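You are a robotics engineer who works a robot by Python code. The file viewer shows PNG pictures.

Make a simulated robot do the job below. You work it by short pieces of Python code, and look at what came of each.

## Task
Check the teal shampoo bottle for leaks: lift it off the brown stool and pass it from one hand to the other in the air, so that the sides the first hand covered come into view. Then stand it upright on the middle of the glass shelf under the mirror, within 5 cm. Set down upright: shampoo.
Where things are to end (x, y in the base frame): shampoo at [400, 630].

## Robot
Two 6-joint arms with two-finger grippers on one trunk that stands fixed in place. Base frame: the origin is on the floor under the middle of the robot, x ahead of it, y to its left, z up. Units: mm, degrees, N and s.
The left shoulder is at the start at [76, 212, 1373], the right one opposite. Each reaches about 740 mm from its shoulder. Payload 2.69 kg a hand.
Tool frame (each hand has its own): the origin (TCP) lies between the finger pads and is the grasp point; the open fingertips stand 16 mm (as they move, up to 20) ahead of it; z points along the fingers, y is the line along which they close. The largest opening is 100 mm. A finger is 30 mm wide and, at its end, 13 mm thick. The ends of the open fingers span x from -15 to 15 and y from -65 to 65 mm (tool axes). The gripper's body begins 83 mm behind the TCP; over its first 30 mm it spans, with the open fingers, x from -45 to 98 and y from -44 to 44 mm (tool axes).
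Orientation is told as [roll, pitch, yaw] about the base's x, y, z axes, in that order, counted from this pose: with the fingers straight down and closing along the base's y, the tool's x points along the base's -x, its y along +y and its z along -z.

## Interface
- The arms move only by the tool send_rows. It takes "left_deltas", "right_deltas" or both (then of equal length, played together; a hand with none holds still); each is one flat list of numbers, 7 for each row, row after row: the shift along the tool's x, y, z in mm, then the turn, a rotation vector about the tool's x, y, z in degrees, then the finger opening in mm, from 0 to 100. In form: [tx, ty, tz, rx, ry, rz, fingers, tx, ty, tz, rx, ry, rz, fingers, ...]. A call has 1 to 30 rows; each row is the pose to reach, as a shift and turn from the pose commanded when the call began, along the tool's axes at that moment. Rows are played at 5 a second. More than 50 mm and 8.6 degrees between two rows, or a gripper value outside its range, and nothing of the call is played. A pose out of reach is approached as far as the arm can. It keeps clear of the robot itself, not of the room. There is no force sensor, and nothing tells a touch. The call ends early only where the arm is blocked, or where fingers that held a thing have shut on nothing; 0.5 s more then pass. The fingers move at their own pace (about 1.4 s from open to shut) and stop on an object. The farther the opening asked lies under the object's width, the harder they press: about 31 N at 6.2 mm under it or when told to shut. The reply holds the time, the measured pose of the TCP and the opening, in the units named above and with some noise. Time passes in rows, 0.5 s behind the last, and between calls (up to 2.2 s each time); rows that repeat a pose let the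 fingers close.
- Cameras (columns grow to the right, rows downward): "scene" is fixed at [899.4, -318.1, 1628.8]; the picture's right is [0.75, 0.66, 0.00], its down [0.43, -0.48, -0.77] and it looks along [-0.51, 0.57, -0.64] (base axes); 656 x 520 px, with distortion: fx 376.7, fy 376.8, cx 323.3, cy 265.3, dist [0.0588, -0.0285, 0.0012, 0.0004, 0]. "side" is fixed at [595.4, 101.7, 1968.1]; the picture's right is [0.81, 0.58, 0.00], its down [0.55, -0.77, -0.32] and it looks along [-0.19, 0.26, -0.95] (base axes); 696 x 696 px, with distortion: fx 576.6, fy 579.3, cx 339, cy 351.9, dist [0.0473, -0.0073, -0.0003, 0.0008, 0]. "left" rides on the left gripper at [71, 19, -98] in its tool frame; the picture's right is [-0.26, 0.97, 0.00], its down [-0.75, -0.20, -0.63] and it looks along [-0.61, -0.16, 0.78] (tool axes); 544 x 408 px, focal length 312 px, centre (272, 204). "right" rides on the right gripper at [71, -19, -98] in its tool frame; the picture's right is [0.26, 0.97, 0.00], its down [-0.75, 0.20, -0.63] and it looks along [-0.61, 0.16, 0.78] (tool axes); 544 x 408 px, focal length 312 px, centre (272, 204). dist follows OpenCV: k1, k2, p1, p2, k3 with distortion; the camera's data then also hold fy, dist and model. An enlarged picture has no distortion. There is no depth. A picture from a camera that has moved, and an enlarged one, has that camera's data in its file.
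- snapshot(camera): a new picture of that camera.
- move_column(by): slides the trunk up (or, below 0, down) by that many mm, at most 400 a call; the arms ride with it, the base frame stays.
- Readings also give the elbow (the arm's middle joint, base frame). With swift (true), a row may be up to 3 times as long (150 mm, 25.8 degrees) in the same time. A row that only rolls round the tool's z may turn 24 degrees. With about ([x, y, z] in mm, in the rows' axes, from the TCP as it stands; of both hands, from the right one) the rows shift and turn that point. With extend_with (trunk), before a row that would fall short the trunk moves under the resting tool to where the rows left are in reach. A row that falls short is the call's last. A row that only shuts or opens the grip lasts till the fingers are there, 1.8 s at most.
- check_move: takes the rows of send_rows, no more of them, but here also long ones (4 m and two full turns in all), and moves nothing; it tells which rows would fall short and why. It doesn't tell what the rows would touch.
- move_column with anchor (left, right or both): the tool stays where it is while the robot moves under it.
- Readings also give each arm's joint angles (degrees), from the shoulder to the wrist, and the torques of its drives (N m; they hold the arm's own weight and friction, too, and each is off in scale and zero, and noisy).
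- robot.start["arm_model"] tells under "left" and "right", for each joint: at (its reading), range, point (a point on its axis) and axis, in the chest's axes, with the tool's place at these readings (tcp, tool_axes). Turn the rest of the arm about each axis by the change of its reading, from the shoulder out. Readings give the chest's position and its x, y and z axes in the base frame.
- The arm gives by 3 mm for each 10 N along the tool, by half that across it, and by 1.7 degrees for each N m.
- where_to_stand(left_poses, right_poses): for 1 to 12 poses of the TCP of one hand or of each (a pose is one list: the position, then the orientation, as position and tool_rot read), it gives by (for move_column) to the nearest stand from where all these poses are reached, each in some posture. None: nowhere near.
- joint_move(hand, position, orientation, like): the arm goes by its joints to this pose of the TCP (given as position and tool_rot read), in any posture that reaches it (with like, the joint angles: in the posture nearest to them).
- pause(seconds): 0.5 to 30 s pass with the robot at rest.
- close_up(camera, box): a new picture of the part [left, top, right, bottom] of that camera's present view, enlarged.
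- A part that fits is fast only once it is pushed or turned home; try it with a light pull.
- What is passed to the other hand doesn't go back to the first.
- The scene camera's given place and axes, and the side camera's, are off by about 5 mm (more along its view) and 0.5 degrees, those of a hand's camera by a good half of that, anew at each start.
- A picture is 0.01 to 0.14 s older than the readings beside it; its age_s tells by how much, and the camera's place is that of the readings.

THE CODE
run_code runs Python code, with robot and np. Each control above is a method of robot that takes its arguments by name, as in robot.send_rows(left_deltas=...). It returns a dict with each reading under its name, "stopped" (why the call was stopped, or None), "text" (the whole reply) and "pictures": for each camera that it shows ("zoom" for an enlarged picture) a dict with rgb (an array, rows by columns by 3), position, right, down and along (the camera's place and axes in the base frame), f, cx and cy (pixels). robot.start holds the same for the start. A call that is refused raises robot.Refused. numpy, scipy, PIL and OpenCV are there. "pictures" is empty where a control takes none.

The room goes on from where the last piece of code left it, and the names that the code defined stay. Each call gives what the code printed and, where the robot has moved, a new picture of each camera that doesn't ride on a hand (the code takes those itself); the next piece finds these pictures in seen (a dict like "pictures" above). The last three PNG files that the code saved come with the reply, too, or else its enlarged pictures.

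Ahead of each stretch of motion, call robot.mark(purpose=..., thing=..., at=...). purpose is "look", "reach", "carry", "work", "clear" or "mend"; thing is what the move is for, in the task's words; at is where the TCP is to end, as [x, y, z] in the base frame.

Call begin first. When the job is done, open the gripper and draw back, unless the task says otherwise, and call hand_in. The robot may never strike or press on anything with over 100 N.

Request:
begin()

```text
The code runs in /workdir/runs/start0.
time: 0.0
left_position: [250.7, 286.8, 1344.1]
left_tool_rot: [0.0, 0.0, 0.1]
left_grip_width: 100.1
left_joint angles: [19.5, 125.7, 0.0, 124.2, -49.6, 86.8, -147.2]
left_joint torques: [5.04, 6.59, 0.04, -2.66, 0.75, 0.07, 0.01]
left_elbow: [71.2, 443.6, 1541.3]
right_position: [563.1, -210.8, 1094.0]
right_tool_rot: [-0.1, 0.0, 0.0]
right_grip_width: 100.3
right_joint angles: [53.5, 6.9, 0.0, 64.2, 12.0, -115.1, 13.6]
right_joint torques: [14.1, 5.81, 1.33, 2.71, -0.88, 0.16, -0.13]
right_elbow: [328.0, -203.0, 1224.5]
trunk travel left (down, up): [-930.0, 10.0]
chest position: [0.1, -0.4, 1372.2]
chest axes: [[1.0, 0.0, -0.0001], [0.0, 1.0, -0.0001], [0.0001, 0.0001, 1.0]]
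at 0 s; pictures: scene, side
```

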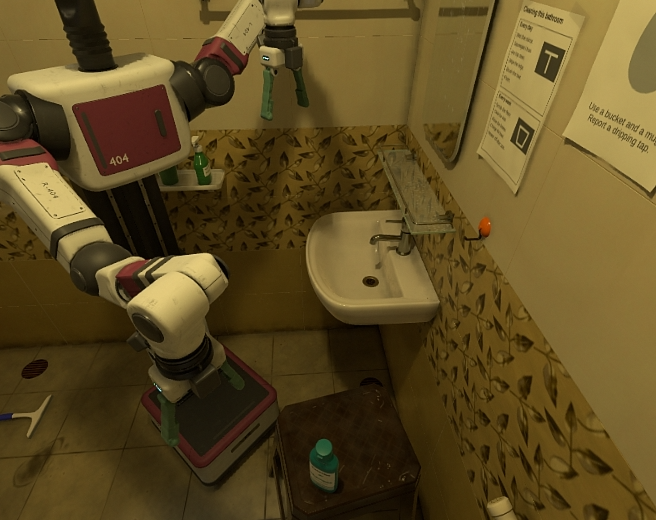

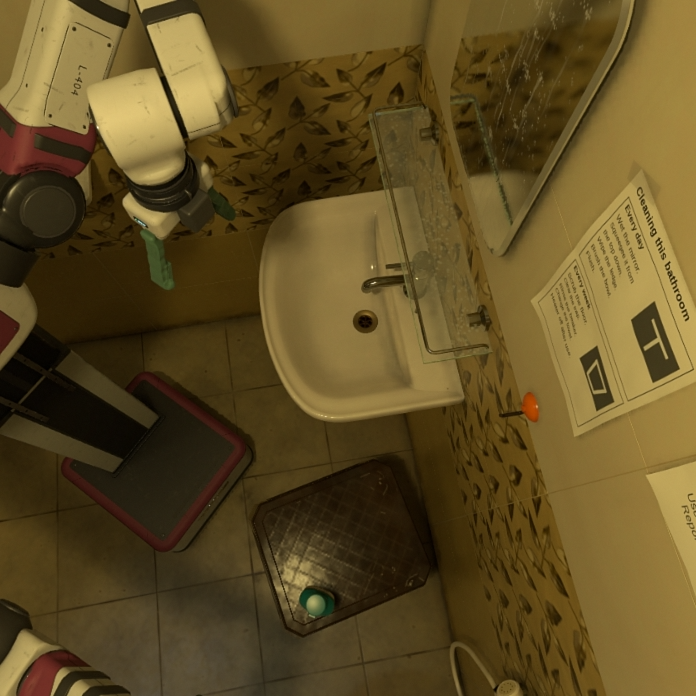

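```python
import json
from PIL import Image
s=robot.start
print(s.keys())
print(s['arm_model'])
for k,p in s['pictures'].items():
    print(k,{a:b for a,b in p.items() if a!='rgb'})
Z={}
def cu(name,cam,box):
    r=robot.close_up(camera=cam,box=box)
    p=r['pictures']['zoom']; Z[name]=p
    print(name,{a:b for a,b in p.items() if a!='rgb'},p['rgb'].shape)
    Image.fromarray(p['rgb']).save(name+'.png')
    return p
cu('b_scene','scene',[275,420,375,520])
cu('b_side','side',[267,552,367,652])
cu('sh_side','side',[290,85,580,375])
```

```text
dict_keys(['stopped', 'text', 'time', 'left_position', 'left_tool_rot', 'left_grip_width', 'left_joint angles', 'left_joint torques', 'left_elbow', 'right_position', 'right_tool_rot', 'right_grip_width', 'right_joint angles', 'right_joint torques', 'right_elbow', 'trunk travel left (down, up)', 'chest position', 'chest axes', 'pictures', 'arm_model'])
{'left': {'at': [19.46, 125.7, 0.0, 124.2, -49.62, 86.84, -147.21], 'range': [[-66.0, 170.0], [-23.0, 147.0], [0.0, 0.0], [2.0, 144.0], [-164.0, 164.0], [-115.0, 115.0], [-172.0, 172.0]], 'point': [[69.8, 147.9, 0.1], [76.1, 211.8, 1.1], [67.0, 282.3, 50.0], [71.6, 444.2, 172.8], [147.0, 420.6, 186.5], [250.5, 286.2, 177.6], [250.6, 286.2, 122.6]], 'axis': [[0.0, -0.9553, -0.2956], [0.9428, -0.0985, 0.3184], [0.0, 0.0, 0.0], [0.316, 0.5676, -0.7603], [-0.8393, 0.5409, 0.055], [0.5417, 0.8406, 0.0006], [-0.0004, -0.0004, 1.0]], 'slides': [False, False, False, False, False, False, False], 'tcp': [250.6, 286.3, -27.4], 'tool_axes': [[-1.0, 0.0001, -0.0004], [0.0001, 1.0, 0.0004], [0.0004, 0.0004, -1.0]]}, 'right': {'at': [53.5, 6.86, 0.0, 64.15, 12.04, -115.1, 13.6], 'range': [[-66.0, 170.0], [-23.0, 147.0], [0.0, 0.0], [2.0, 144.0], [-164.0, 164.0], [-115.0, 115.0], [-172.0, 172.0]], 'point':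 [[69.8, -148.1, 0.1], [85.1, -210.1, 7.4], [153.3, -210.2, -45.4], [328.9, -204.0, -147.5], [407.7, -190.9, -139.9], [561.9, -212.1, -72.0], [561.9, -212.1, -127.0]], 'axis': [[0.0, -0.9554, 0.2954], [-0.5948, -0.2375, -0.768], [0.0, 0.0, 0.0], [0.144, -0.9714, 0.1888], [0.8801, 0.213, 0.4244], [0.2353, -0.9719, -0.0001], [0.0001, 0.0001, -1.0]], 'slides': [False, False, False, False, False, False, False], 'tcp': [561.9, -212.1, -277.0], 'tool_axes': [[-1.0, 0.0, -0.0001], [0.0, 1.0, 0.0001], [0.0001, 0.0001, -1.0]]}}
scene {'position': array([ 899.4, -318.1, 1628.8]), 'right': array([0.7471, 0.6648, 0.    ]), 'down': array([ 0.4275, -0.4804, -0.7658]), 'along': array([-0.5091,  0.5721, -0.6431]), 'f': 376.7, 'cx': 323.3, 'cy': 265.3, 'fy': 376.8, 'dist': array([ 0.0588, -0.0285,  0.0012,  0.0004,  0.    ]), 'model': 'radial', 'age_s': 0.046}
right {'position': array([ 490.6, -229.9, 1193.8]), 'right': array([-0.2573,  0.9664,  0.0011]), 'down': array([0.7512, 0.1994, 0.6292]), 'along': array([ 0.6078,  0.1627, -0.7772]), 'f': 312.1, 'cx': 272.0, 'cy': 204.0, 'age_s': 0.026}
left {'position': array([ 178.6,  302.8, 1443.2]), 'right': array([0.259 , 0.9658, 0.0016]), 'down': array([ 0.7502, -0.2023,  0.6295]), 'along': array([ 0.6084, -0.1619, -0.7769]), 'f': 312.1, 'cx': 272.0, 'cy': 204.0, 'age_s': 0.016}
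side {'position': array([ 595.4,  101.7, 1968.1]), 'right': array([0.8119, 0.5838, 0.    ]), 'down': array([ 0.5525, -0.7683, -0.3232]), 'along': array([-0.1887,  0.2624, -0.9463]), 'f': 576.6, 'cx': 339.0, 'cy': 351.9, 'fy': 579.3, 'dist': array([ 0.0473, -0.0073, -0.0003,  0.0008,  0.    ]), 'model': 'radial', 'age_s': 0.034}
b_scene {'position': array([ 899.4, -318.1, 1628.8]), 'right': array([0.7471, 0.6648, 0.    ]), 'down': array([ 0.4275, -0.4804, -0.7658]), 'along': array([-0.5091,  0.5721, -0.6431]), 'f': 2041.3, 'cx': 319.0, 'cy': -828.6, 'age_s': 0.046} (521, 656, 3)
b_side {'position': array([ 595.4,  101.7, 1968.1]), 'right': array([0.8119, 0.5838, 0.    ]), 'down': array([ 0.5525, -0.7683, -0.3232]), 'along': array([-0.1887,  0.2624, -0.9463]), 'f': 4037.5, 'cx': 501.4, 'cy': -1379.4, 'age_s': 0.034} (696, 696, 3)
sh_side {'position': array([ 595.4,  101.7, 1968.1]), 'right': array([0.8119, 0.5838, 0.    ]), 'down': array([ 0.5525, -0.7683, -0.3232]), 'along': array([-0.1887,  0.2624, -0.9463]), 'f': 1394.2, 'cx': 118.4, 'cy': 638.0, 'age_s': 0.034} (696, 696, 3)
at 0 s; pictures: b_scene.png, b_side.png, sh_side.png
```

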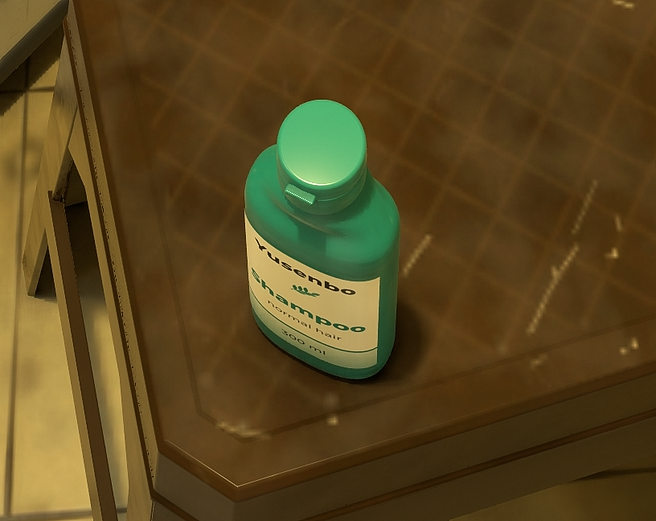

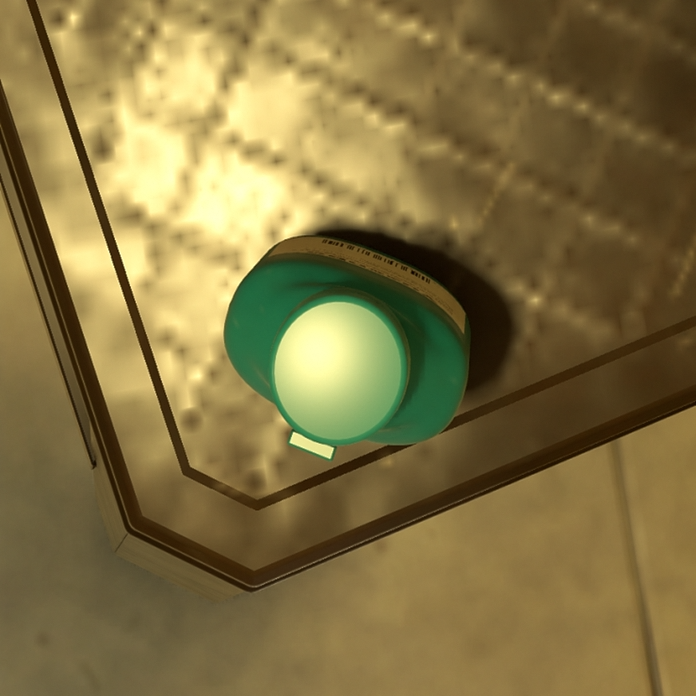

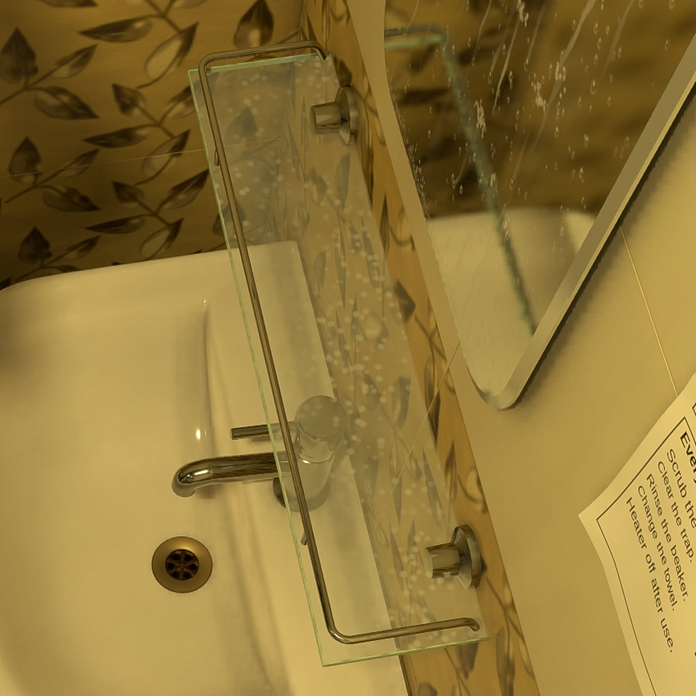

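```python
cu('sh_scene','scene',[355,135,495,246])
for c in ['left','right']:
    p=robot.snapshot(camera=c)['pictures'][c]; Z[c+'0']=p
    Image.fromarray(p['rgb']).save(c+'0.png')
```

```text
sh_scene {'position': array([ 899.4, -318.1, 1628.8]), 'right': array([0.7471, 0.6648, 0.    ]), 'down': array([ 0.4275, -0.4804, -0.7658]), 'along': array([-0.5091,  0.5721, -0.6431]), 'f': 1777.8, 'cx': -147.1, 'cy': 611.3, 'age_s': 0.046} (521, 656, 3)
at 0 s; pictures: sh_scene.png, left0.png, right0.png
```

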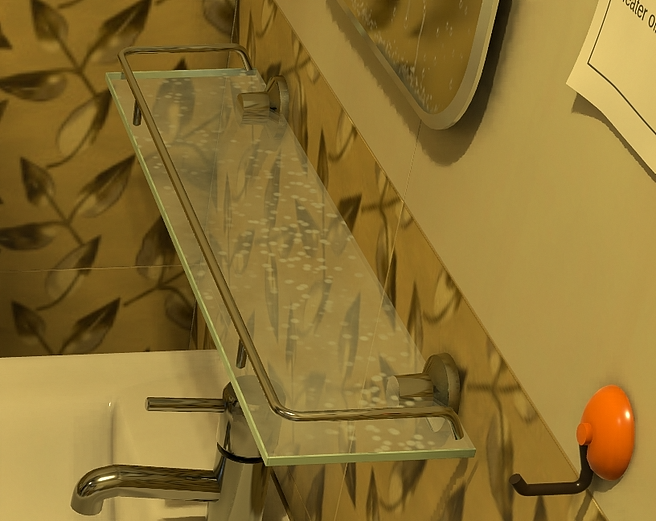

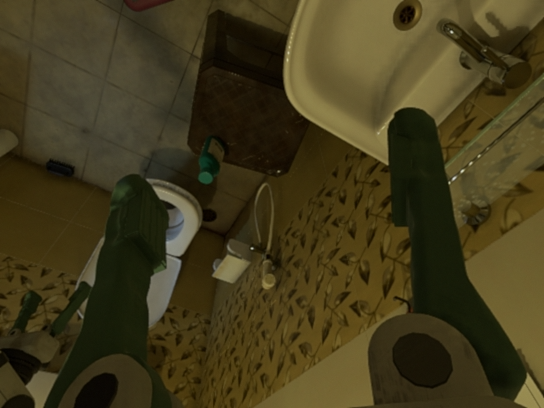

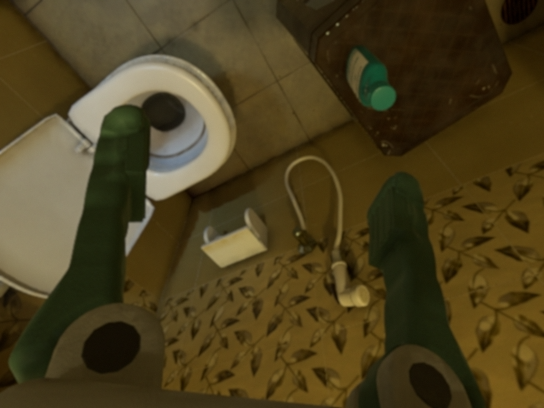

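```python
np.set_printoptions(precision=1,suppress=True,linewidth=150)
import cv2
def ray(p,uv):
    if 'dist' in p:
        K=np.array([[p['f'],0,p['cx']],[0,p.get('fy',p['f']),p['cy']],[0,0,1]])
        x,y=cv2.undistortPoints(np.array([[uv]],float),K,np.array(p['dist']))[0,0]
    else:
        x=(uv[0]-p['cx'])/p['f']; y=(uv[1]-p['cy'])/p['f']
    d=p['along']+x*p['right']+y*p['down']
    return np.array(p['position']),d/np.linalg.norm(d)
def proj(p,P):
    P=np.atleast_2d(P)-p['position']
    c=np.stack([P@p['right'],P@p['down'],P@p['along']],1)
    x=c[:,0]/c[:,2];y=c[:,1]/c[:,2]
    if 'dist' in p:
        k1,k2,p1,p2,k3=p['dist'];r2=x*x+y*y;s=1+k1*r2+k2*r2**2+k3*r2**3
        x,y=x*s+2*p1*x*y+p2*(r2+2*x*x),y*s+p1*(r2+2*y*y)+2*p2*x*y
    return np.stack([p['cx']+p['f']*x,p['cy']+p.get('fy',p['f'])*y],1)
def tri(*obs):
    A=np.zeros((3,3));b=np.zeros(3);rs=[]
    for p,uv in obs:
        o,d=ray(p,uv);M=np.eye(3)-np.outer(d,d);A+=M;b+=M@o;rs.append((o,M))
    X=np.linalg.solve(A,b)
    return X,[round(float(np.linalg.norm(M@(X-o))),1) for o,M in rs]
def onz(p,uv,z):
    o,d=ray(p,uv);return o+d*(z-o[2])/d[2]
print('cap',tri((Z['b_scene'],(321.5,144)),(Z['b_side'],(338.5,369))))
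print('cap',tri((Z['b_scene'],(321.5,144)),(Z['b_side'],(338.5,369)),(Z['right0'],(384,98)),(Z['left0'],(205,178))))
for n,a,b in [('near front',(268,458),(323,665)),('near back',(475,450),(487,638)),('far front',(106,73),(189,71)),('far back',(256,70),(330,55)),('rail near corner',(281,412),(337,636)),('rail far corner',(124,53),(205,60)),('railend',(459,437),(476,627)),('hook',(514,478),(0,0))]:
    print(n,tri((Z['sh_scene'],a),(Z['sh_side'],b)))
cu('b_right','right',[320,35,420,125]);cu('b_left','left',[170,125,250,195])
cu('mirror_scene','scene',[380,0,600,200])
```

```text
cap (array([618.5,  -5.4, 707.3]), [3.1, 3.1])
cap (array([617.9,  -8.2, 704. ]), [6.0, 1.9, 3.5, 3.9])
near front (array([ 542.5,  414.6, 1077.5]), [2.5, 2.5])
near back (array([ 622.1,  495.3, 1077.4]), [2.6, 2.6])
far front (array([ 192.1,  758.9, 1083.1]), [1.3, 1.3])
far back (array([ 273.7,  835.5, 1084. ]), [1.8, 1.8])
rail near corner (array([ 539.4,  428.9, 1098.5]), [1.4, 1.4])
rail far corner (array([ 204.6,  761.2, 1101.2]), [1.4, 1.4])
railend (array([ 611.7,  496.2, 1080.8]), [2.4, 2.4])
hook (array([ 503.8,  372.3, 1352.4]), [261.1, 261.1])
b_right {'position': array([ 490.6, -229.9, 1193.8]), 'right': array([-0.3,  1. ,  0. ]), 'down': array([0.8, 0.2, 0.6]), 'along': array([ 0.6,  0.2, -0.8]), 'f': 1414.7, 'cx': -172.3, 'cy': 766.1, 'age_s': 0.026} (408, 544, 3)
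b_left {'position': array([ 178.6,  302.8, 1443.2]), 'right': array([0.3, 1. , 0. ]), 'down': array([ 0.8, -0.2,  0.6]), 'along': array([ 0.6, -0.2, -0.8]), 'f': 1818.9, 'cx': 633.4, 'cy': 460.5, 'age_s': 0.016} (408, 544, 3)
mirror_scene {'position': array([ 899.4, -318.1, 1628.8]), 'right': array([0.7, 0.7, 0. ]), 'down': array([ 0.4, -0.5, -0.8]), 'along': array([-0.5,  0.6, -0.6]), 'f': 1001.0, 'cx': -104.8, 'cy': 691.0, 'age_s': 0.046} (521, 656, 3)
at 0 s; pictures: b_right.png, b_left.png, mirror_scene.png
```

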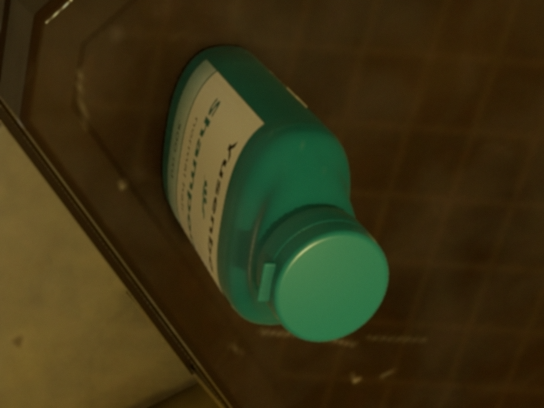

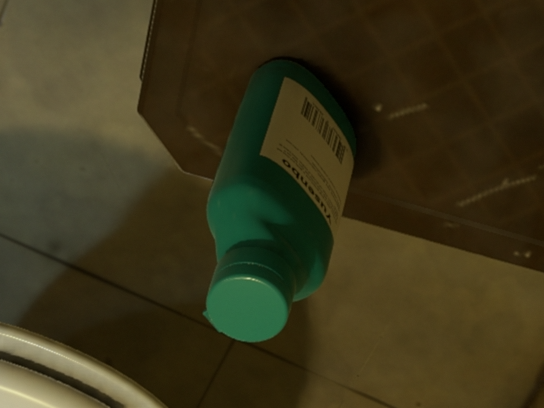

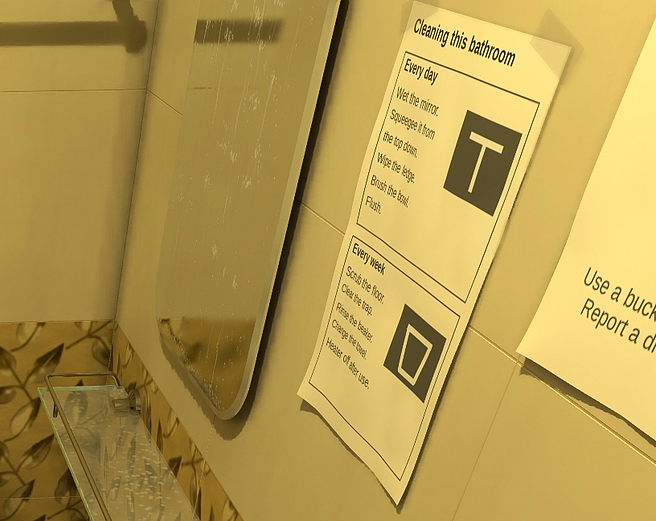

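```python
bs,bd,br,bl=Z['b_scene'],Z['b_side'],Z['b_right'],Z['b_left']
obs={'cap':[(bs,(321.5,144)),(bd,(338.5,369)),(br,(331.5,285)),(bl,(247.5,310))],
'tab':[(bs,(299,194)),(bd,(312,446)),(br,(266,282))],
'corner1':[(bs,(238,486)),(bd,(252,570))],
'corner2':[(bs,(163,443)),(bd,(137,514))],
'labelTL':[(bs,(246,212)),(br,(263,123))],
'labelTR':[(bs,(380,277)),(br,(220,290))],
'labelBL':[(bs,(252,310)),(br,(205,59))],
}
for k,o in obs.items(): print(k,tri(*o))
C,_=tri(*obs['cap'])
for p,w in [(bs,87),(bd,135),(br,113),(bl,83)]:
    print('cap dia',w*((C-p['position'])@p['along'])/p['f'])
for z in [640,650,660]:
    print(z,[onz(bd,uv,z)[:2] for uv in [(224,330),(258,265),(468,350),(440,432),(400,444),(250,385),(360,268)]])
cu('stool_scene','scene',[255,365,445,520]);cu('stool_side','side',[240,445,445,650]);cu('stool_right','right',[270,0,520,187]);cu('stool_left','left',[150,0,390,180])
```

```text
cap (array([618.4,  -7.9, 702.9]), [5.8, 2.3, 4.5, 2.1])
tab (array([624.7, -28.4, 697.8]), [4.8, 2.6, 4.6])
corner1 (array([635.8, -87.3, 507. ]), [4.3, 4.3])
corner2 (array([594.6, -97. , 501.7]), [3.8, 3.8])
labelTL (array([590.9, -27.1, 623.1]), [4.2, 4.2])
labelTR (array([656.4,  -8.8, 615.8]), [8.1, 8.1])
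labelBL (array([592.4, -27.1, 514.3]), [2.9, 2.9])
cap dia 39.03757535928273
cap dia 38.92426365338002
cap dia 39.56075302259184
cap dia 40.748246593636914
640 [array([582.4, -24.6]), array([579.8,  -3.9]), array([645.9,  14.1]), array([652.4,  -9.3]), array([644.6, -19. ]), array([598.1, -32.3]), array([605.6,  13.6])]
650 [array([582.5, -23.6]), array([580. ,  -3.1]), array([645.5,  14.8]), array([652. ,  -8.4]), array([644.2, -18.1]), array([598.1, -31.3]), array([605.5,  14.3])]
660 [array([582.6, -22.7]), array([580.1,  -2.3]), array([645.1,  15.5]), array([651.5,  -7.6]), array([643.8, -17.1]), array([598. , -30.2]), array([605.5,  14.9])]
stool_scene {'position': array([ 899.4, -318.1, 1628.8]), 'right': array([0.7, 0.7, 0. ]), 'down': array([ 0.4, -0.5, -0.8]), 'along': array([-0.5,  0.6, -0.6]), 'f': 1305.5, 'cx': 236.8, 'cy': -341.9, 'age_s': 0.046} (521, 656, 3)
stool_side {'position': array([ 595.4,  101.7, 1968.1]), 'right': array([0.8, 0.6, 0. ]), 'down': array([ 0.6, -0.8, -0.3]), 'along': array([-0.2,  0.3, -0.9]), 'f': 1962.1, 'cx': 336.2, 'cy': -308.5, 'age_s': 0.034} (696, 696, 3)
stool_right {'position': array([ 490.6, -229.9, 1193.8]), 'right': array([-0.3,  1. ,  0. ]), 'down': array([0.8, 0.2, 0.6]), 'along': array([ 0.6,  0.2, -0.8]), 'f': 679.0, 'cx': 4.4, 'cy': 443.9, 'age_s': 0.026} (408, 544, 3)
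stool_left {'position': array([ 178.6,  302.8, 1443.2]), 'right': array([0.3, 1. , 0. ]), 'down': array([ 0.8, -0.2,  0.6]), 'along': array([ 0.6, -0.2, -0.8]), 'f': 707.3, 'cx': 276.5, 'cy': 462.4, 'age_s': 0.016} (408, 544, 3)
at 0 s; pictures: stool_side.png, stool_right.png, stool_left.png
```

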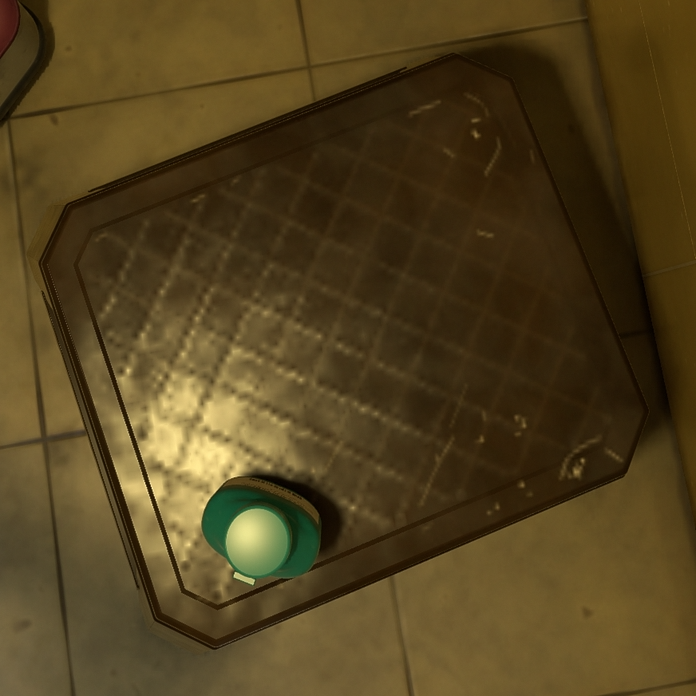

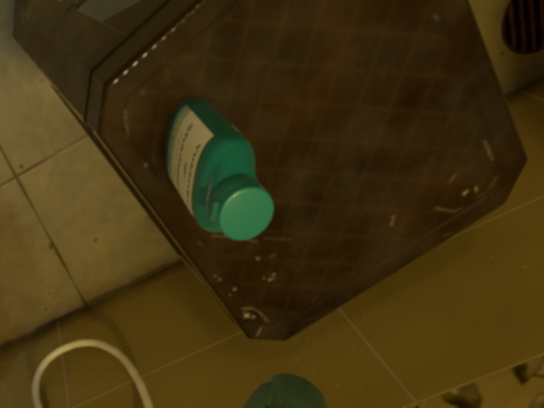

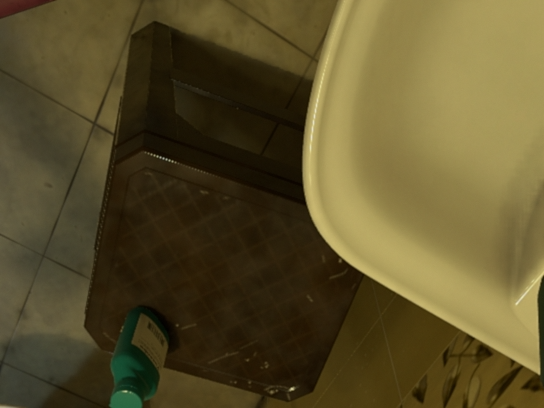

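View /workdir/runs/start0/stool_scene.png

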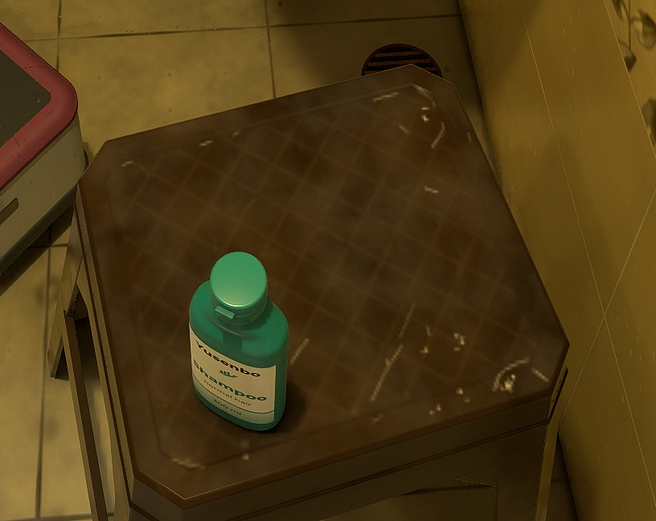

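```python
from scipy.optimize import least_squares
from scipy.spatial.transform import Rotation as Rot
camof={'b_scene':0,'sh_scene':0,'stool_scene':0,'mirror_scene':0,'b_side':1,'sh_side':1,'stool_side':1,'b_right':2,'stool_right':2,'right0':2,'b_left':3,'stool_left':3,'left0':3,'scene0':0,'side0':1}
Z['scene0']=s['pictures']['scene'];Z['side0']=s['pictures']['side']
O={'cap':[('b_scene',(321.5,144)),('b_side',(338.5,369)),('b_right',(331.5,285)),('b_left',(247.5,310))],
'tab':[('b_scene',(299,194)),('b_side',(312,446)),('b_right',(266,282))],
'c1':[('b_scene',(238,486)),('b_side',(252,570))],
'c2':[('b_scene',(163,443)),('b_side',(137,514))],
'm1':[('stool_scene',(431,190)),('stool_side',(485,234)),('stool_right',(392,221))],
'm2':[('stool_scene',(425,118)),('stool_side',(476,134)),('stool_right',(465,192))],
'm3':[('stool_scene',(509,377)),('stool_side',(578,467)),('stool_right',(251,316)),('stool_left',(272,388))],
'm4':[('stool_scene',(460,393)),('stool_side',(521,486)),('stool_right',(235,290))],
'm5':[('stool_scene',(206,144)),('stool_side',(198,199))],
'nf':[('sh_scene',(268,458)),('sh_side',(323,665))],
'nb':[('sh_scene',(475,450)),('sh_side',(487,638))],
'ff':[('sh_scene',(106,73)),('sh_side',(189,71))],
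'rn':[('sh_scene',(281,412)),('sh_side',(337,636))],
'rf':[('sh_scene',(124,53)),('sh_side',(205,60))],
'lever':[('sh_scene',(147,404)),('sh_side',(233,433))],
'drain':[('scene0',(370.5,281.5)),('sh_side',(181.5,565)),('left0',(407,14))],
'mirrorc':[('sh_scene',(438,128)),('sh_side',(503,408))],
}
def adj(p,d):
    q=dict(p);R=Rot.from_rotvec(np.radians(d[3:])).as_matrix()
    q['position']=p['position']+d[:3]
    for k in ['right','down','along']:q[k]=R@p[k]
    return q
names=list(O);X0=np.array([tri(*[(Z[n],uv) for n,uv in O[k]])[0] for k in names])
sig=np.array([[4,4,4,.35,.35,.35]]*2+[[2.3,2.3,2.3,.22,.22,.22]]*2)
def res(v):
    d=v[:24].reshape(4,6);X=v[24:].reshape(-1,3);r=[(d/sig).ravel()]
    for k,x in zip(names,X):
        for n,uv in O[k]:
            r.append((proj(adj(Z[n],d[camof[n]]),x)[0]-uv)/(6 if k=='mirrorc' else 1.5))
    D=dict(zip(names,X))
    zs=np.array([D[k][2] for k in ['m1','m2','m3','m4','m5']]);r.append((zs-zs.mean())/.5)
    zs=np.array([D[k][2] for k in ['nf','nb','ff']]);r.append((zs-zs.mean())/.5)
    return np.concatenate(r)
sol=least_squares(res,np.r_[np.zeros(24),X0.ravel()],loss='soft_l1')
dC=sol.x[:24].reshape(4,6);PX=dict(zip(names,sol.x[24:].reshape(-1,3)))
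print(np.round(dC,2).tolist(),sol.cost)
cov=np.linalg.inv(sol.jac.T@sol.jac);sd=np.sqrt(np.diag(cov))[24:].reshape(-1,3)
for k,e in zip(names,sd):print(k,PX[k],e)
A={n:adj(Z[n],dC[c]) for n,c in camof.items()}
print('shelf mid',(PX['ff']+PX['nb'])/2)
```

```text
[[-0.91, -0.64, -0.97, -0.51, -0.08, -0.3], [-0.03, 0.65, -1.93, -0.01, -0.21, -0.22], [1.03, -0.89, 1.15, 0.06, 0.28, 0.25], [-0.66, 0.89, -0.14, 0.29, -0.0, 0.0]] 14.57438463438681
cap [620.3  -7.9 694.1] [3.  3.3 6.1]
tab [626.3 -29.4 689.7] [3.1 3.2 6.3]
c1 [637.6 -91.7 490. ] [3.6 3.5 8.3]
c2 [ 596.1 -101.2  485.1] [3.5 3.5 8.4]
m1 [638.3 235.6 491.4] [3.9 4.8 7.8]
m2 [592.9 290.5 491.3] [3.9 5.1 7.8]
m3 [778.3 144.2 491.5] [4.2 4.4 7.8]
m4 [753.8 110.2 491.4] [4.  4.2 7.8]
m5 [453.7 134.6 491.3] [3.7 4.3 7.8]
nf [ 544.9  418.2 1064.9] [3.3 4.5 4.7]
nb [ 625.7  499.2 1064.8] [3.5 5.  4.7]
ff [ 190.2  771.1 1064.8] [4.9 7.1 4.8]
rn [ 541.7  432.3 1086.3] [3.3 4.6 4.6]
rf [ 202.8  773.3 1083.3] [5.1 7.7 5.7]
lever [368.3 587.1 937.1] [4.  6.1 5.9]
drain [351.8 557.9 680. ] [ 3.6  6.5 10.2]
mirrorc [ 543.1  566.6 1202.3] [7.  8.7 6.7]
shelf mid [ 407.9  635.2 1064.8]
at 0 s; pictures: none, as the robot has not moved
```

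```python
def sup(a,b,n,N=72):
    t=np.linspace(0,2*np.pi,N,endpoint=False)
    return np.stack([a*np.sign(np.cos(t))*abs(np.cos(t))**(2/n),b*np.sign(np.sin(t))*abs(np.sin(t))**(2/n)],1)
def ring(c,yaw,a,b,n,z):
    q=sup(a,b,n);R=Rot.from_euler('z',yaw,degrees=True).as_matrix()[:2,:2]
    return np.c_[q@R.T+c[:2],np.full(len(q),z)]
for k,o in {'labelTL':[('b_scene',(246,214)),('b_right',(263,123))],'labelBL':[('b_scene',(252,310)),('b_right',(205,59))],'backTL':[('b_left',(260,154)),('b_side',(263,260))],'backBL':[('b_left',(285,77)),('b_side',(275,243))]}.items():
    print(k,tri(*[(A[n],uv) for n,uv in o]))
print([onz(A['b_side'],uv,612) for uv in [(263,260),(464,335)]],[onz(A['b_side'],uv,690) for uv in [(289,445),(332,460)]])
print([onz(A['b_left'],uv,500) for uv in [(285,77),(353,157)]])
c=PX['cap'];ims=[]
for n in ['b_scene','b_side','b_right','b_left']:
    im=A[n]['rgb'].copy()
    for a,b,nn,z,col in [(37,22,3,493,(255,0,0)),(37,22,3,612,(255,255,0)),(37,22,3,640,(0,0,255)),(20,20,2,694,(255,0,255)),(20,20,2,665,(255,255,255))]:
        cv2.polylines(im,[np.round(proj(A[n],ring(c,15,a,b,nn,z))).astype(np.int32)],True,col,1)
    ims.append(im)
W=np.zeros((696+408,656+696,3),np.uint8)
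W[:521,:656]=ims[0];W[:696,656:]=ims[1];W[696:,:544]=ims[2];W[696:,656:1200]=ims[3]
Image.fromarray(W).save('ov.png')
```

```text
labelTL (array([590.5, -28.6, 612.6]), [1.0, 1.0])
labelBL (array([591.5, -28.4, 501.8]), [2.3, 2.3])
backTL (array([585. ,  -3.2, 601.7]), [1.3, 1.3])
backBL (array([584.7,  -2.9, 515.6]), [1.9, 1.9])
[array([584.4,  -3.5, 612. ]), array([648. ,  15.3, 612. ])] [array([620.8, -33. , 690. ]), array([633.3, -28.9, 690. ])]
[array([592.4,  -6.3, 500. ]), array([651.1,  12.8, 500. ])]
at 0 s; pictures: ov.png
```

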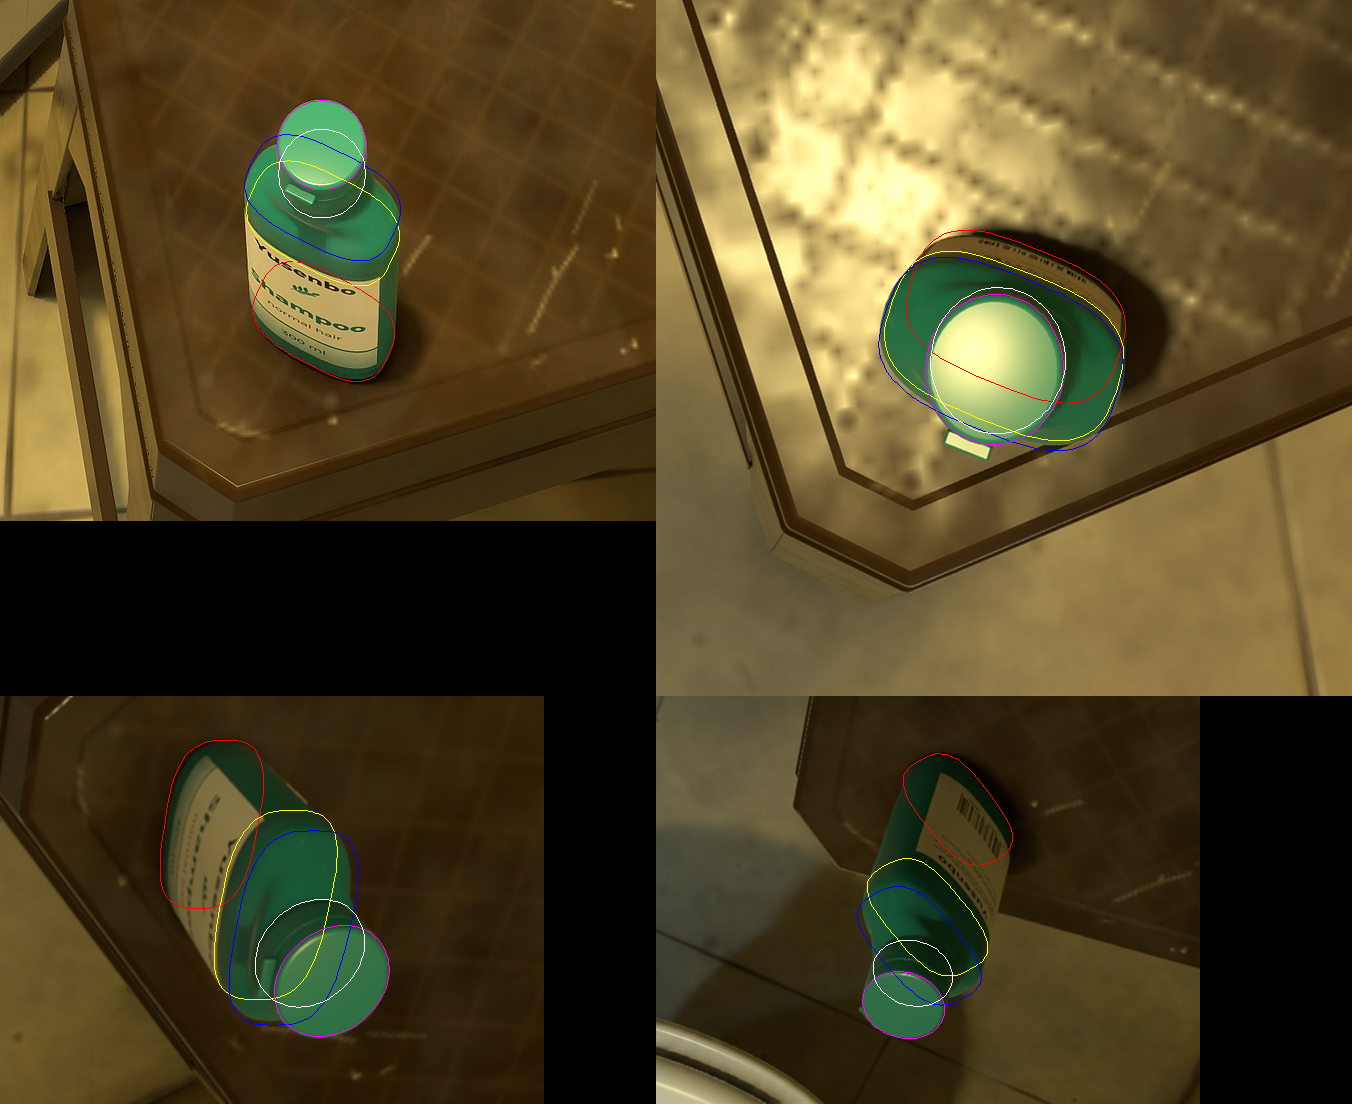

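```python
AM=s['arm_model'];R0=np.diag([-1.,1,-1])
def rpy2R(r):return Rot.from_euler('xyz',r,degrees=True).as_matrix()@R0
def R2rpy(R):return Rot.from_matrix(R@R0.T).as_euler('xyz',degrees=True)
def fk(h,q,pts=False):
    m=AM[h];R=np.eye(3);t=np.zeros(3);P=[]
    for i in range(7):
        a=np.array(m['axis'][i]);p=np.array(m['point'][i]);P.append(R@p+t)
        if np.linalg.norm(a)<.5:continue
        Ri=Rot.from_rotvec(a/np.linalg.norm(a)*np.radians(q[i]-m['at'][i])).as_matrix()
        t=R@(p-Ri@p)+t;R=R@Ri
    T=R@np.array(m['tcp'])+t;RT=R@Rot.from_matrix(np.array(m['tool_axes']).T).as_matrix()
    return (T,RT,np.array(P)) if pts else (T,RT)
idx=[0,1,3,4,5,6]
def ik(h,P,R,cz,q0):
    rg=np.array(AM[h]['range'])[idx];Pc=np.array(P)-[0,0,cz]
    def f(v):
        q=np.zeros(7);q[idx]=v;T,RT=fk(h,q)
        return np.r_[T-Pc,200*Rot.from_matrix(RT@R.T).as_rotvec()]
    so=least_squares(f,np.clip(np.array(q0)[idx],rg[:,0]+.01,rg[:,1]-.01),bounds=(rg[:,0],rg[:,1]),max_nfev=60)
    q=np.zeros(7);q[idx]=so.x;return q,np.linalg.norm(so.fun)
def allik(h,P,R,cz,n=14):
    rg=np.array(AM[h]['range']);out=[];rs=np.random.RandomState(0)
    for i in range(n):
        q,e=ik(h,P,R,cz,rs.uniform(rg[:,0],rg[:,1]))
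        if e<.5 and not any(abs(q-o).max()<3 for o in out):out.append(q)
    return out
def ori(yaw,down,top=False):
    R=rpy2R([0,-(90-down),yaw])
    return R@np.diag([-1.,-1,1]) if top else R
for cz in [972,1020]:
  for dn in [30,40]:
    print('grasp',cz,dn,allik('right',[618,-8.5,603],ori(17,dn),cz))
for top in [False,True]:
  for dn in [0,15]:
    print('place',top,dn,allik('left',[402,632,1130],ori(45,dn,top),1372))
    print('hand',top,dn,allik('left',[480,0,1130],ori(-45,dn,top),1372))
print('handR',allik('right',[480,0,1180],ori(45,35),1372))
cu('g1','scene',[230,0,340,130]);cu('g2','side',[90,130,260,300]);cu('g3','scene',[120,320,270,460])
```

```text
grasp 972 30 [array([ 29.3, -21.3,   0. ,  55.4, -23.1, -25. ,   7.3])]
grasp 972 40 [array([ 34.2, -20.9,   0. ,  55.7, -19.7, -39.7,   6.5])]
grasp 1020 30 [array([ 33.6, -12.4,   0. ,  27.9, -90.6,  -3. ,  83.3])]
grasp 1020 40 [array([ 37.2, -18.4,   0. ,  37.6, -25.7, -25. ,  17.1])]
place False 0 [array([-15.7,  62.9,   0. ,  99.3, 142.4,  49.6, -75.9]), array([-14. ,  50.2,   0. ,  76. , -69.6, -35.9, 129.7])]
hand False 0 [array([   0.8,  -11.9,    0. ,   91.5, -104.2,   45.1,   93.2])]
place False 15 [array([-16.1,  54.2,   0. ,  90.1, -30.1, -38.8,  95.8])]
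hand False 15 [array([   5.2,   -7.3,    0. ,  103.5, -131.4,   55.6,  125.3])]
place True 0 [array([-14. ,  50.2,   0. ,  75.9, -69.6, -35.9, -50.3]), array([-15.7,  62.9,   0. ,  99.3, 142.4,  49.6, 104.1])]
hand True 0 [array([   0.8,  -11.9,    0. ,   91.5, -104.1,   45.1,  -86.9])]
place True 15 [array([-16.1,  54.2,   0. ,  90.1, -30.1, -38.8, -84.1])]
hand True 15 [array([   5.2,   -7.3,    0. ,  103.4, -131.4,   55.6,  -54.8])]
handR [array([  24.3,   -3.1,    0. ,  115.5, -151.5,   90.4,  155.8])]
g1 {'position': array([ 899.4, -318.1, 1628.8]), 'right': array([0.7, 0.7, 0. ]), 'down': array([ 0.4, -0.5, -0.8]), 'along': array([-0.5,  0.6, -0.6]), 'f': 1556.4, 'cx': 484.7, 'cy': 1075.1, 'age_s': 0.046} (521, 656, 3)
g2 {'position': array([ 595.4,  101.7, 1968.1]), 'right': array([0.8, 0.6, 0. ]), 'down': array([ 0.6, -0.8, -0.3]), 'along': array([-0.2,  0.3, -0.9]), 'f': 2380.4, 'cx': 1019.9, 'cy': 906.1, 'age_s': 0.034} (696, 696, 3)
g3 {'position': array([ 899.4, -318.1, 1628.8]), 'right': array([0.7, 0.7, 0. ]), 'down': array([ 0.4, -0.5, -0.8]), 'along': array([-0.5,  0.6, -0.6]), 'f': 1422.9, 'cx': 805.5, 'cy': -202.9, 'age_s': 0.046} (521, 656, 3)
at 0 s; pictures: g1.png, g2.png, g3.png
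```

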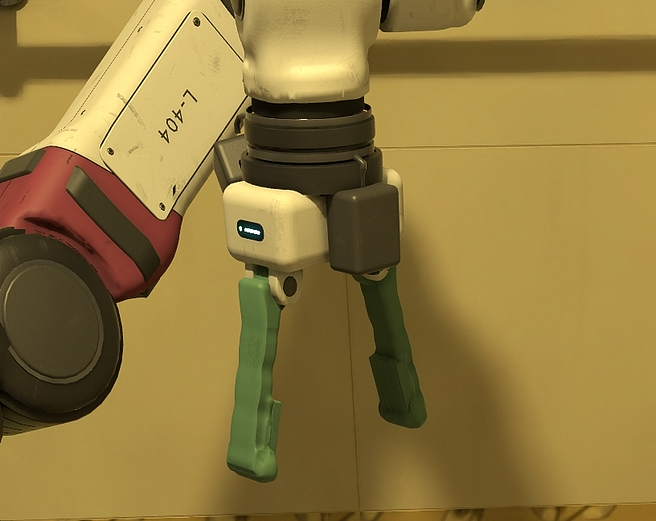

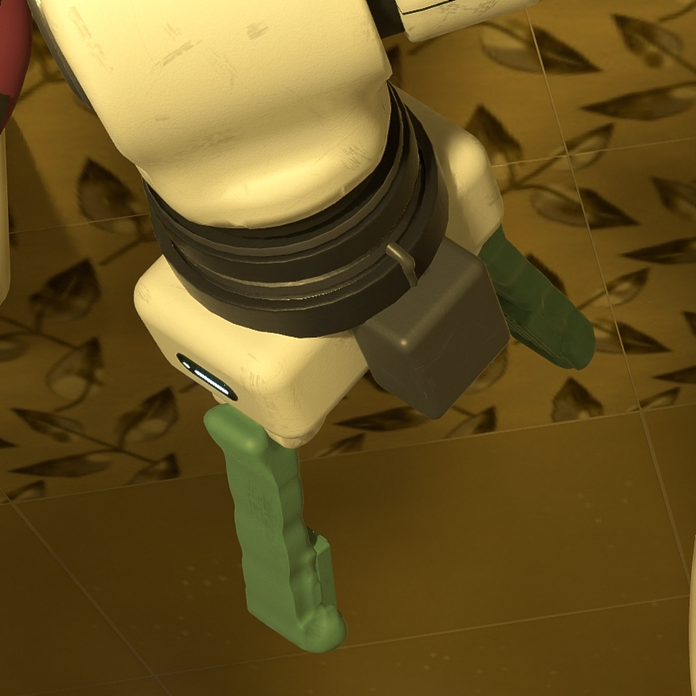

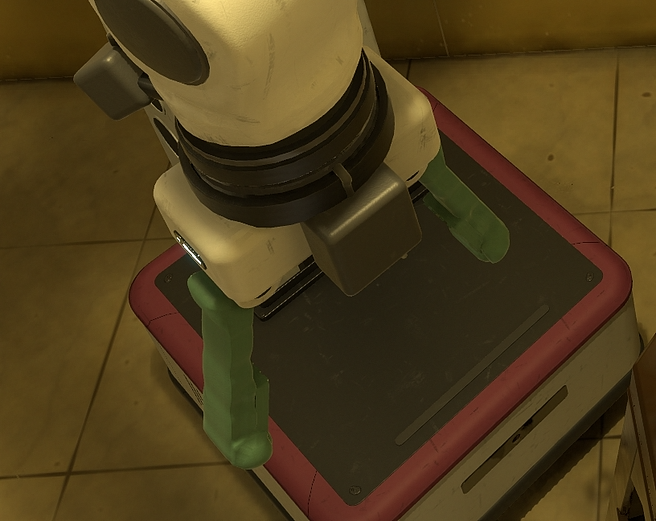

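```python
cu('p1','left',[20,160,280,355]);cu('p2','left',[300,90,544,273]);cu('p3','scene',[250,60,325,125])
```

```text
p1 {'position': array([ 178.6,  302.8, 1443.2]), 'right': array([0.3, 1. , 0. ]), 'down': array([ 0.8, -0.2,  0.6]), 'along': array([ 0.6, -0.2, -0.8]), 'f': 652.9, 'cx': 527.3, 'cy': 92.1, 'age_s': 0.016} (408, 544, 3)
p2 {'position': array([ 178.6,  302.8, 1443.2]), 'right': array([0.3, 1. , 0. ]), 'down': array([ 0.8, -0.2,  0.6]), 'along': array([ 0.6, -0.2, -0.8]), 'f': 695.7, 'cx': -62.4, 'cy': 254.2, 'age_s': 0.016} (408, 544, 3)
p3 {'position': array([ 899.4, -318.1, 1628.8]), 'right': array([0.7, 0.7, 0. ]), 'down': array([ 0.4, -0.5, -0.8]), 'along': array([-0.5,  0.6, -0.6]), 'f': 3093.1, 'cx': 619.4, 'cy': 1663.9, 'age_s': 0.046} (521, 656, 3)
at 0 s; pictures: p1.png, p2.png, p3.png
```

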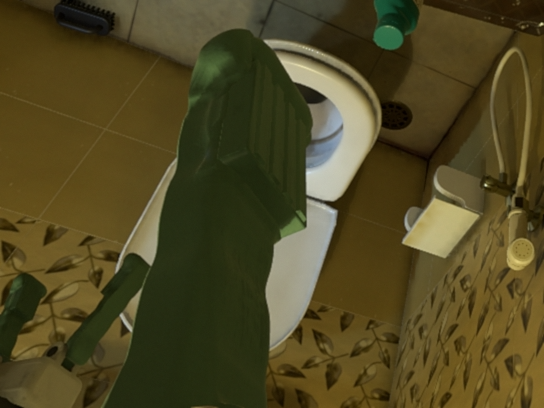

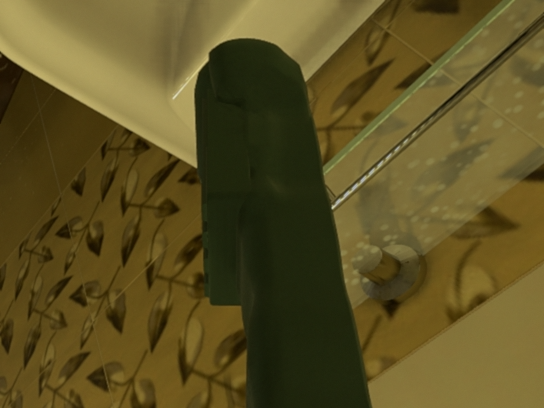

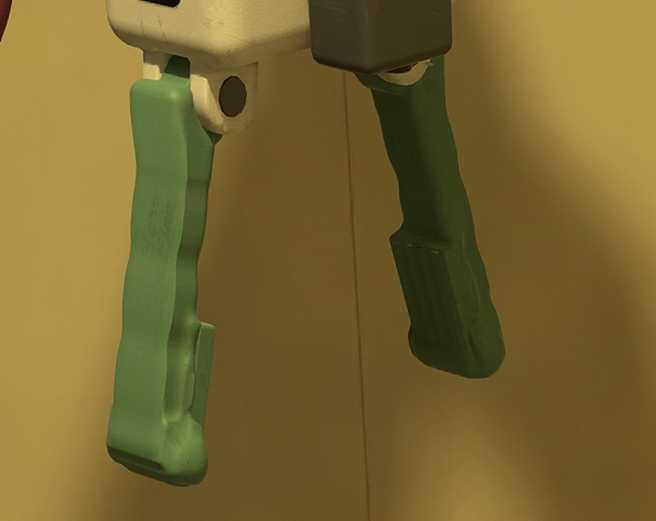

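```python
PL=np.array(s['left_position']);RL=rpy2R(s['left_tool_rot'])
def toolx(p,uv,x):
    o,d=ray(p,uv);o=RL.T@(o-PL);d=RL.T@d;return o+d*(x-o[0])/d[0]
for hw in [9,11]:
  print([toolx(Z['p1'],uv,x) for uv,x in [((255,57),hw),((248,152),hw),((310,115),-hw),((305,210),-hw)]])
  print([toolx(Z['p2'],uv,x) for uv,x in [((197,78),hw),((203,195),hw),((205,293),-hw)]])
print(toolx(Z['left0'],(421,358),13),toolx(Z['left0'],(97,393),13))
# sink rim outline from the side camera
for z in [780,800,820]:
    print(z,[onz(A['side0'],uv,z)[:2] for uv in [(463,401),(330,421),(295,398),(268,345),(259,280),(280,212)]])
print(tri((A['scene0'],(439,302)),(A['side0'],(463,398))))
print([onz(A['side0'],uv,490)[:2] for uv in [(252,520),(260,505),(372,460),(392,468),(430,565),(302,635)]])
```

```text
[array([  9. , -60.1,  12.4]), array([  9. , -50.2, -18.8]), array([ -9. , -56.6,  12.7]), array([ -9. , -49.3, -16.9])]
[array([ 9. , 46.5, 15.4]), array([  9. ,  37.9, -17.8]), array([ -9. ,  37.4, -19. ])]
[array([ 11. , -57.7,   8.8]), array([ 11. , -48.1, -21.3]), array([-11. , -58.4,  15.5]), array([-11. , -50.9, -14.9])]
[array([11. , 45.6, 11.8]), array([ 11. ,  37.2, -20.4]), array([-11. ,  37.9, -17. ])]
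[ 13.   26.7 -74.2] [ 13.  -37.2 -73.5]
780 [array([640.3, 495. ]), array([437.3, 297.3]), array([348.4, 294.2]), array([229.6, 354.5]), array([118. , 465.6]), array([ 50.2, 632.9])]
800 [array([639.6, 488.4]), array([440. , 294.1]), array([352.6, 290.9]), array([235.8, 350.3]), array([126.1, 459.5]), array([ 59.4, 623.9])]
820 [array([638.8, 481.7]), array([442.7, 290.8]), array([356.8, 287.7]), array([241.9, 346. ]), array([134.1, 453.3]), array([ 68.6, 615. ])]
(array([636.1, 487.1, 821. ]), [0.7, 0.7])
[array([386.1,  35.7]), array([380.2,  74.8]), array([543.8, 326. ]), array([596.2, 339. ]), array([795.7, 202.8]), array([635.9, -94.2])]
at 0 s; pictures: none, as the robot has not moved
```

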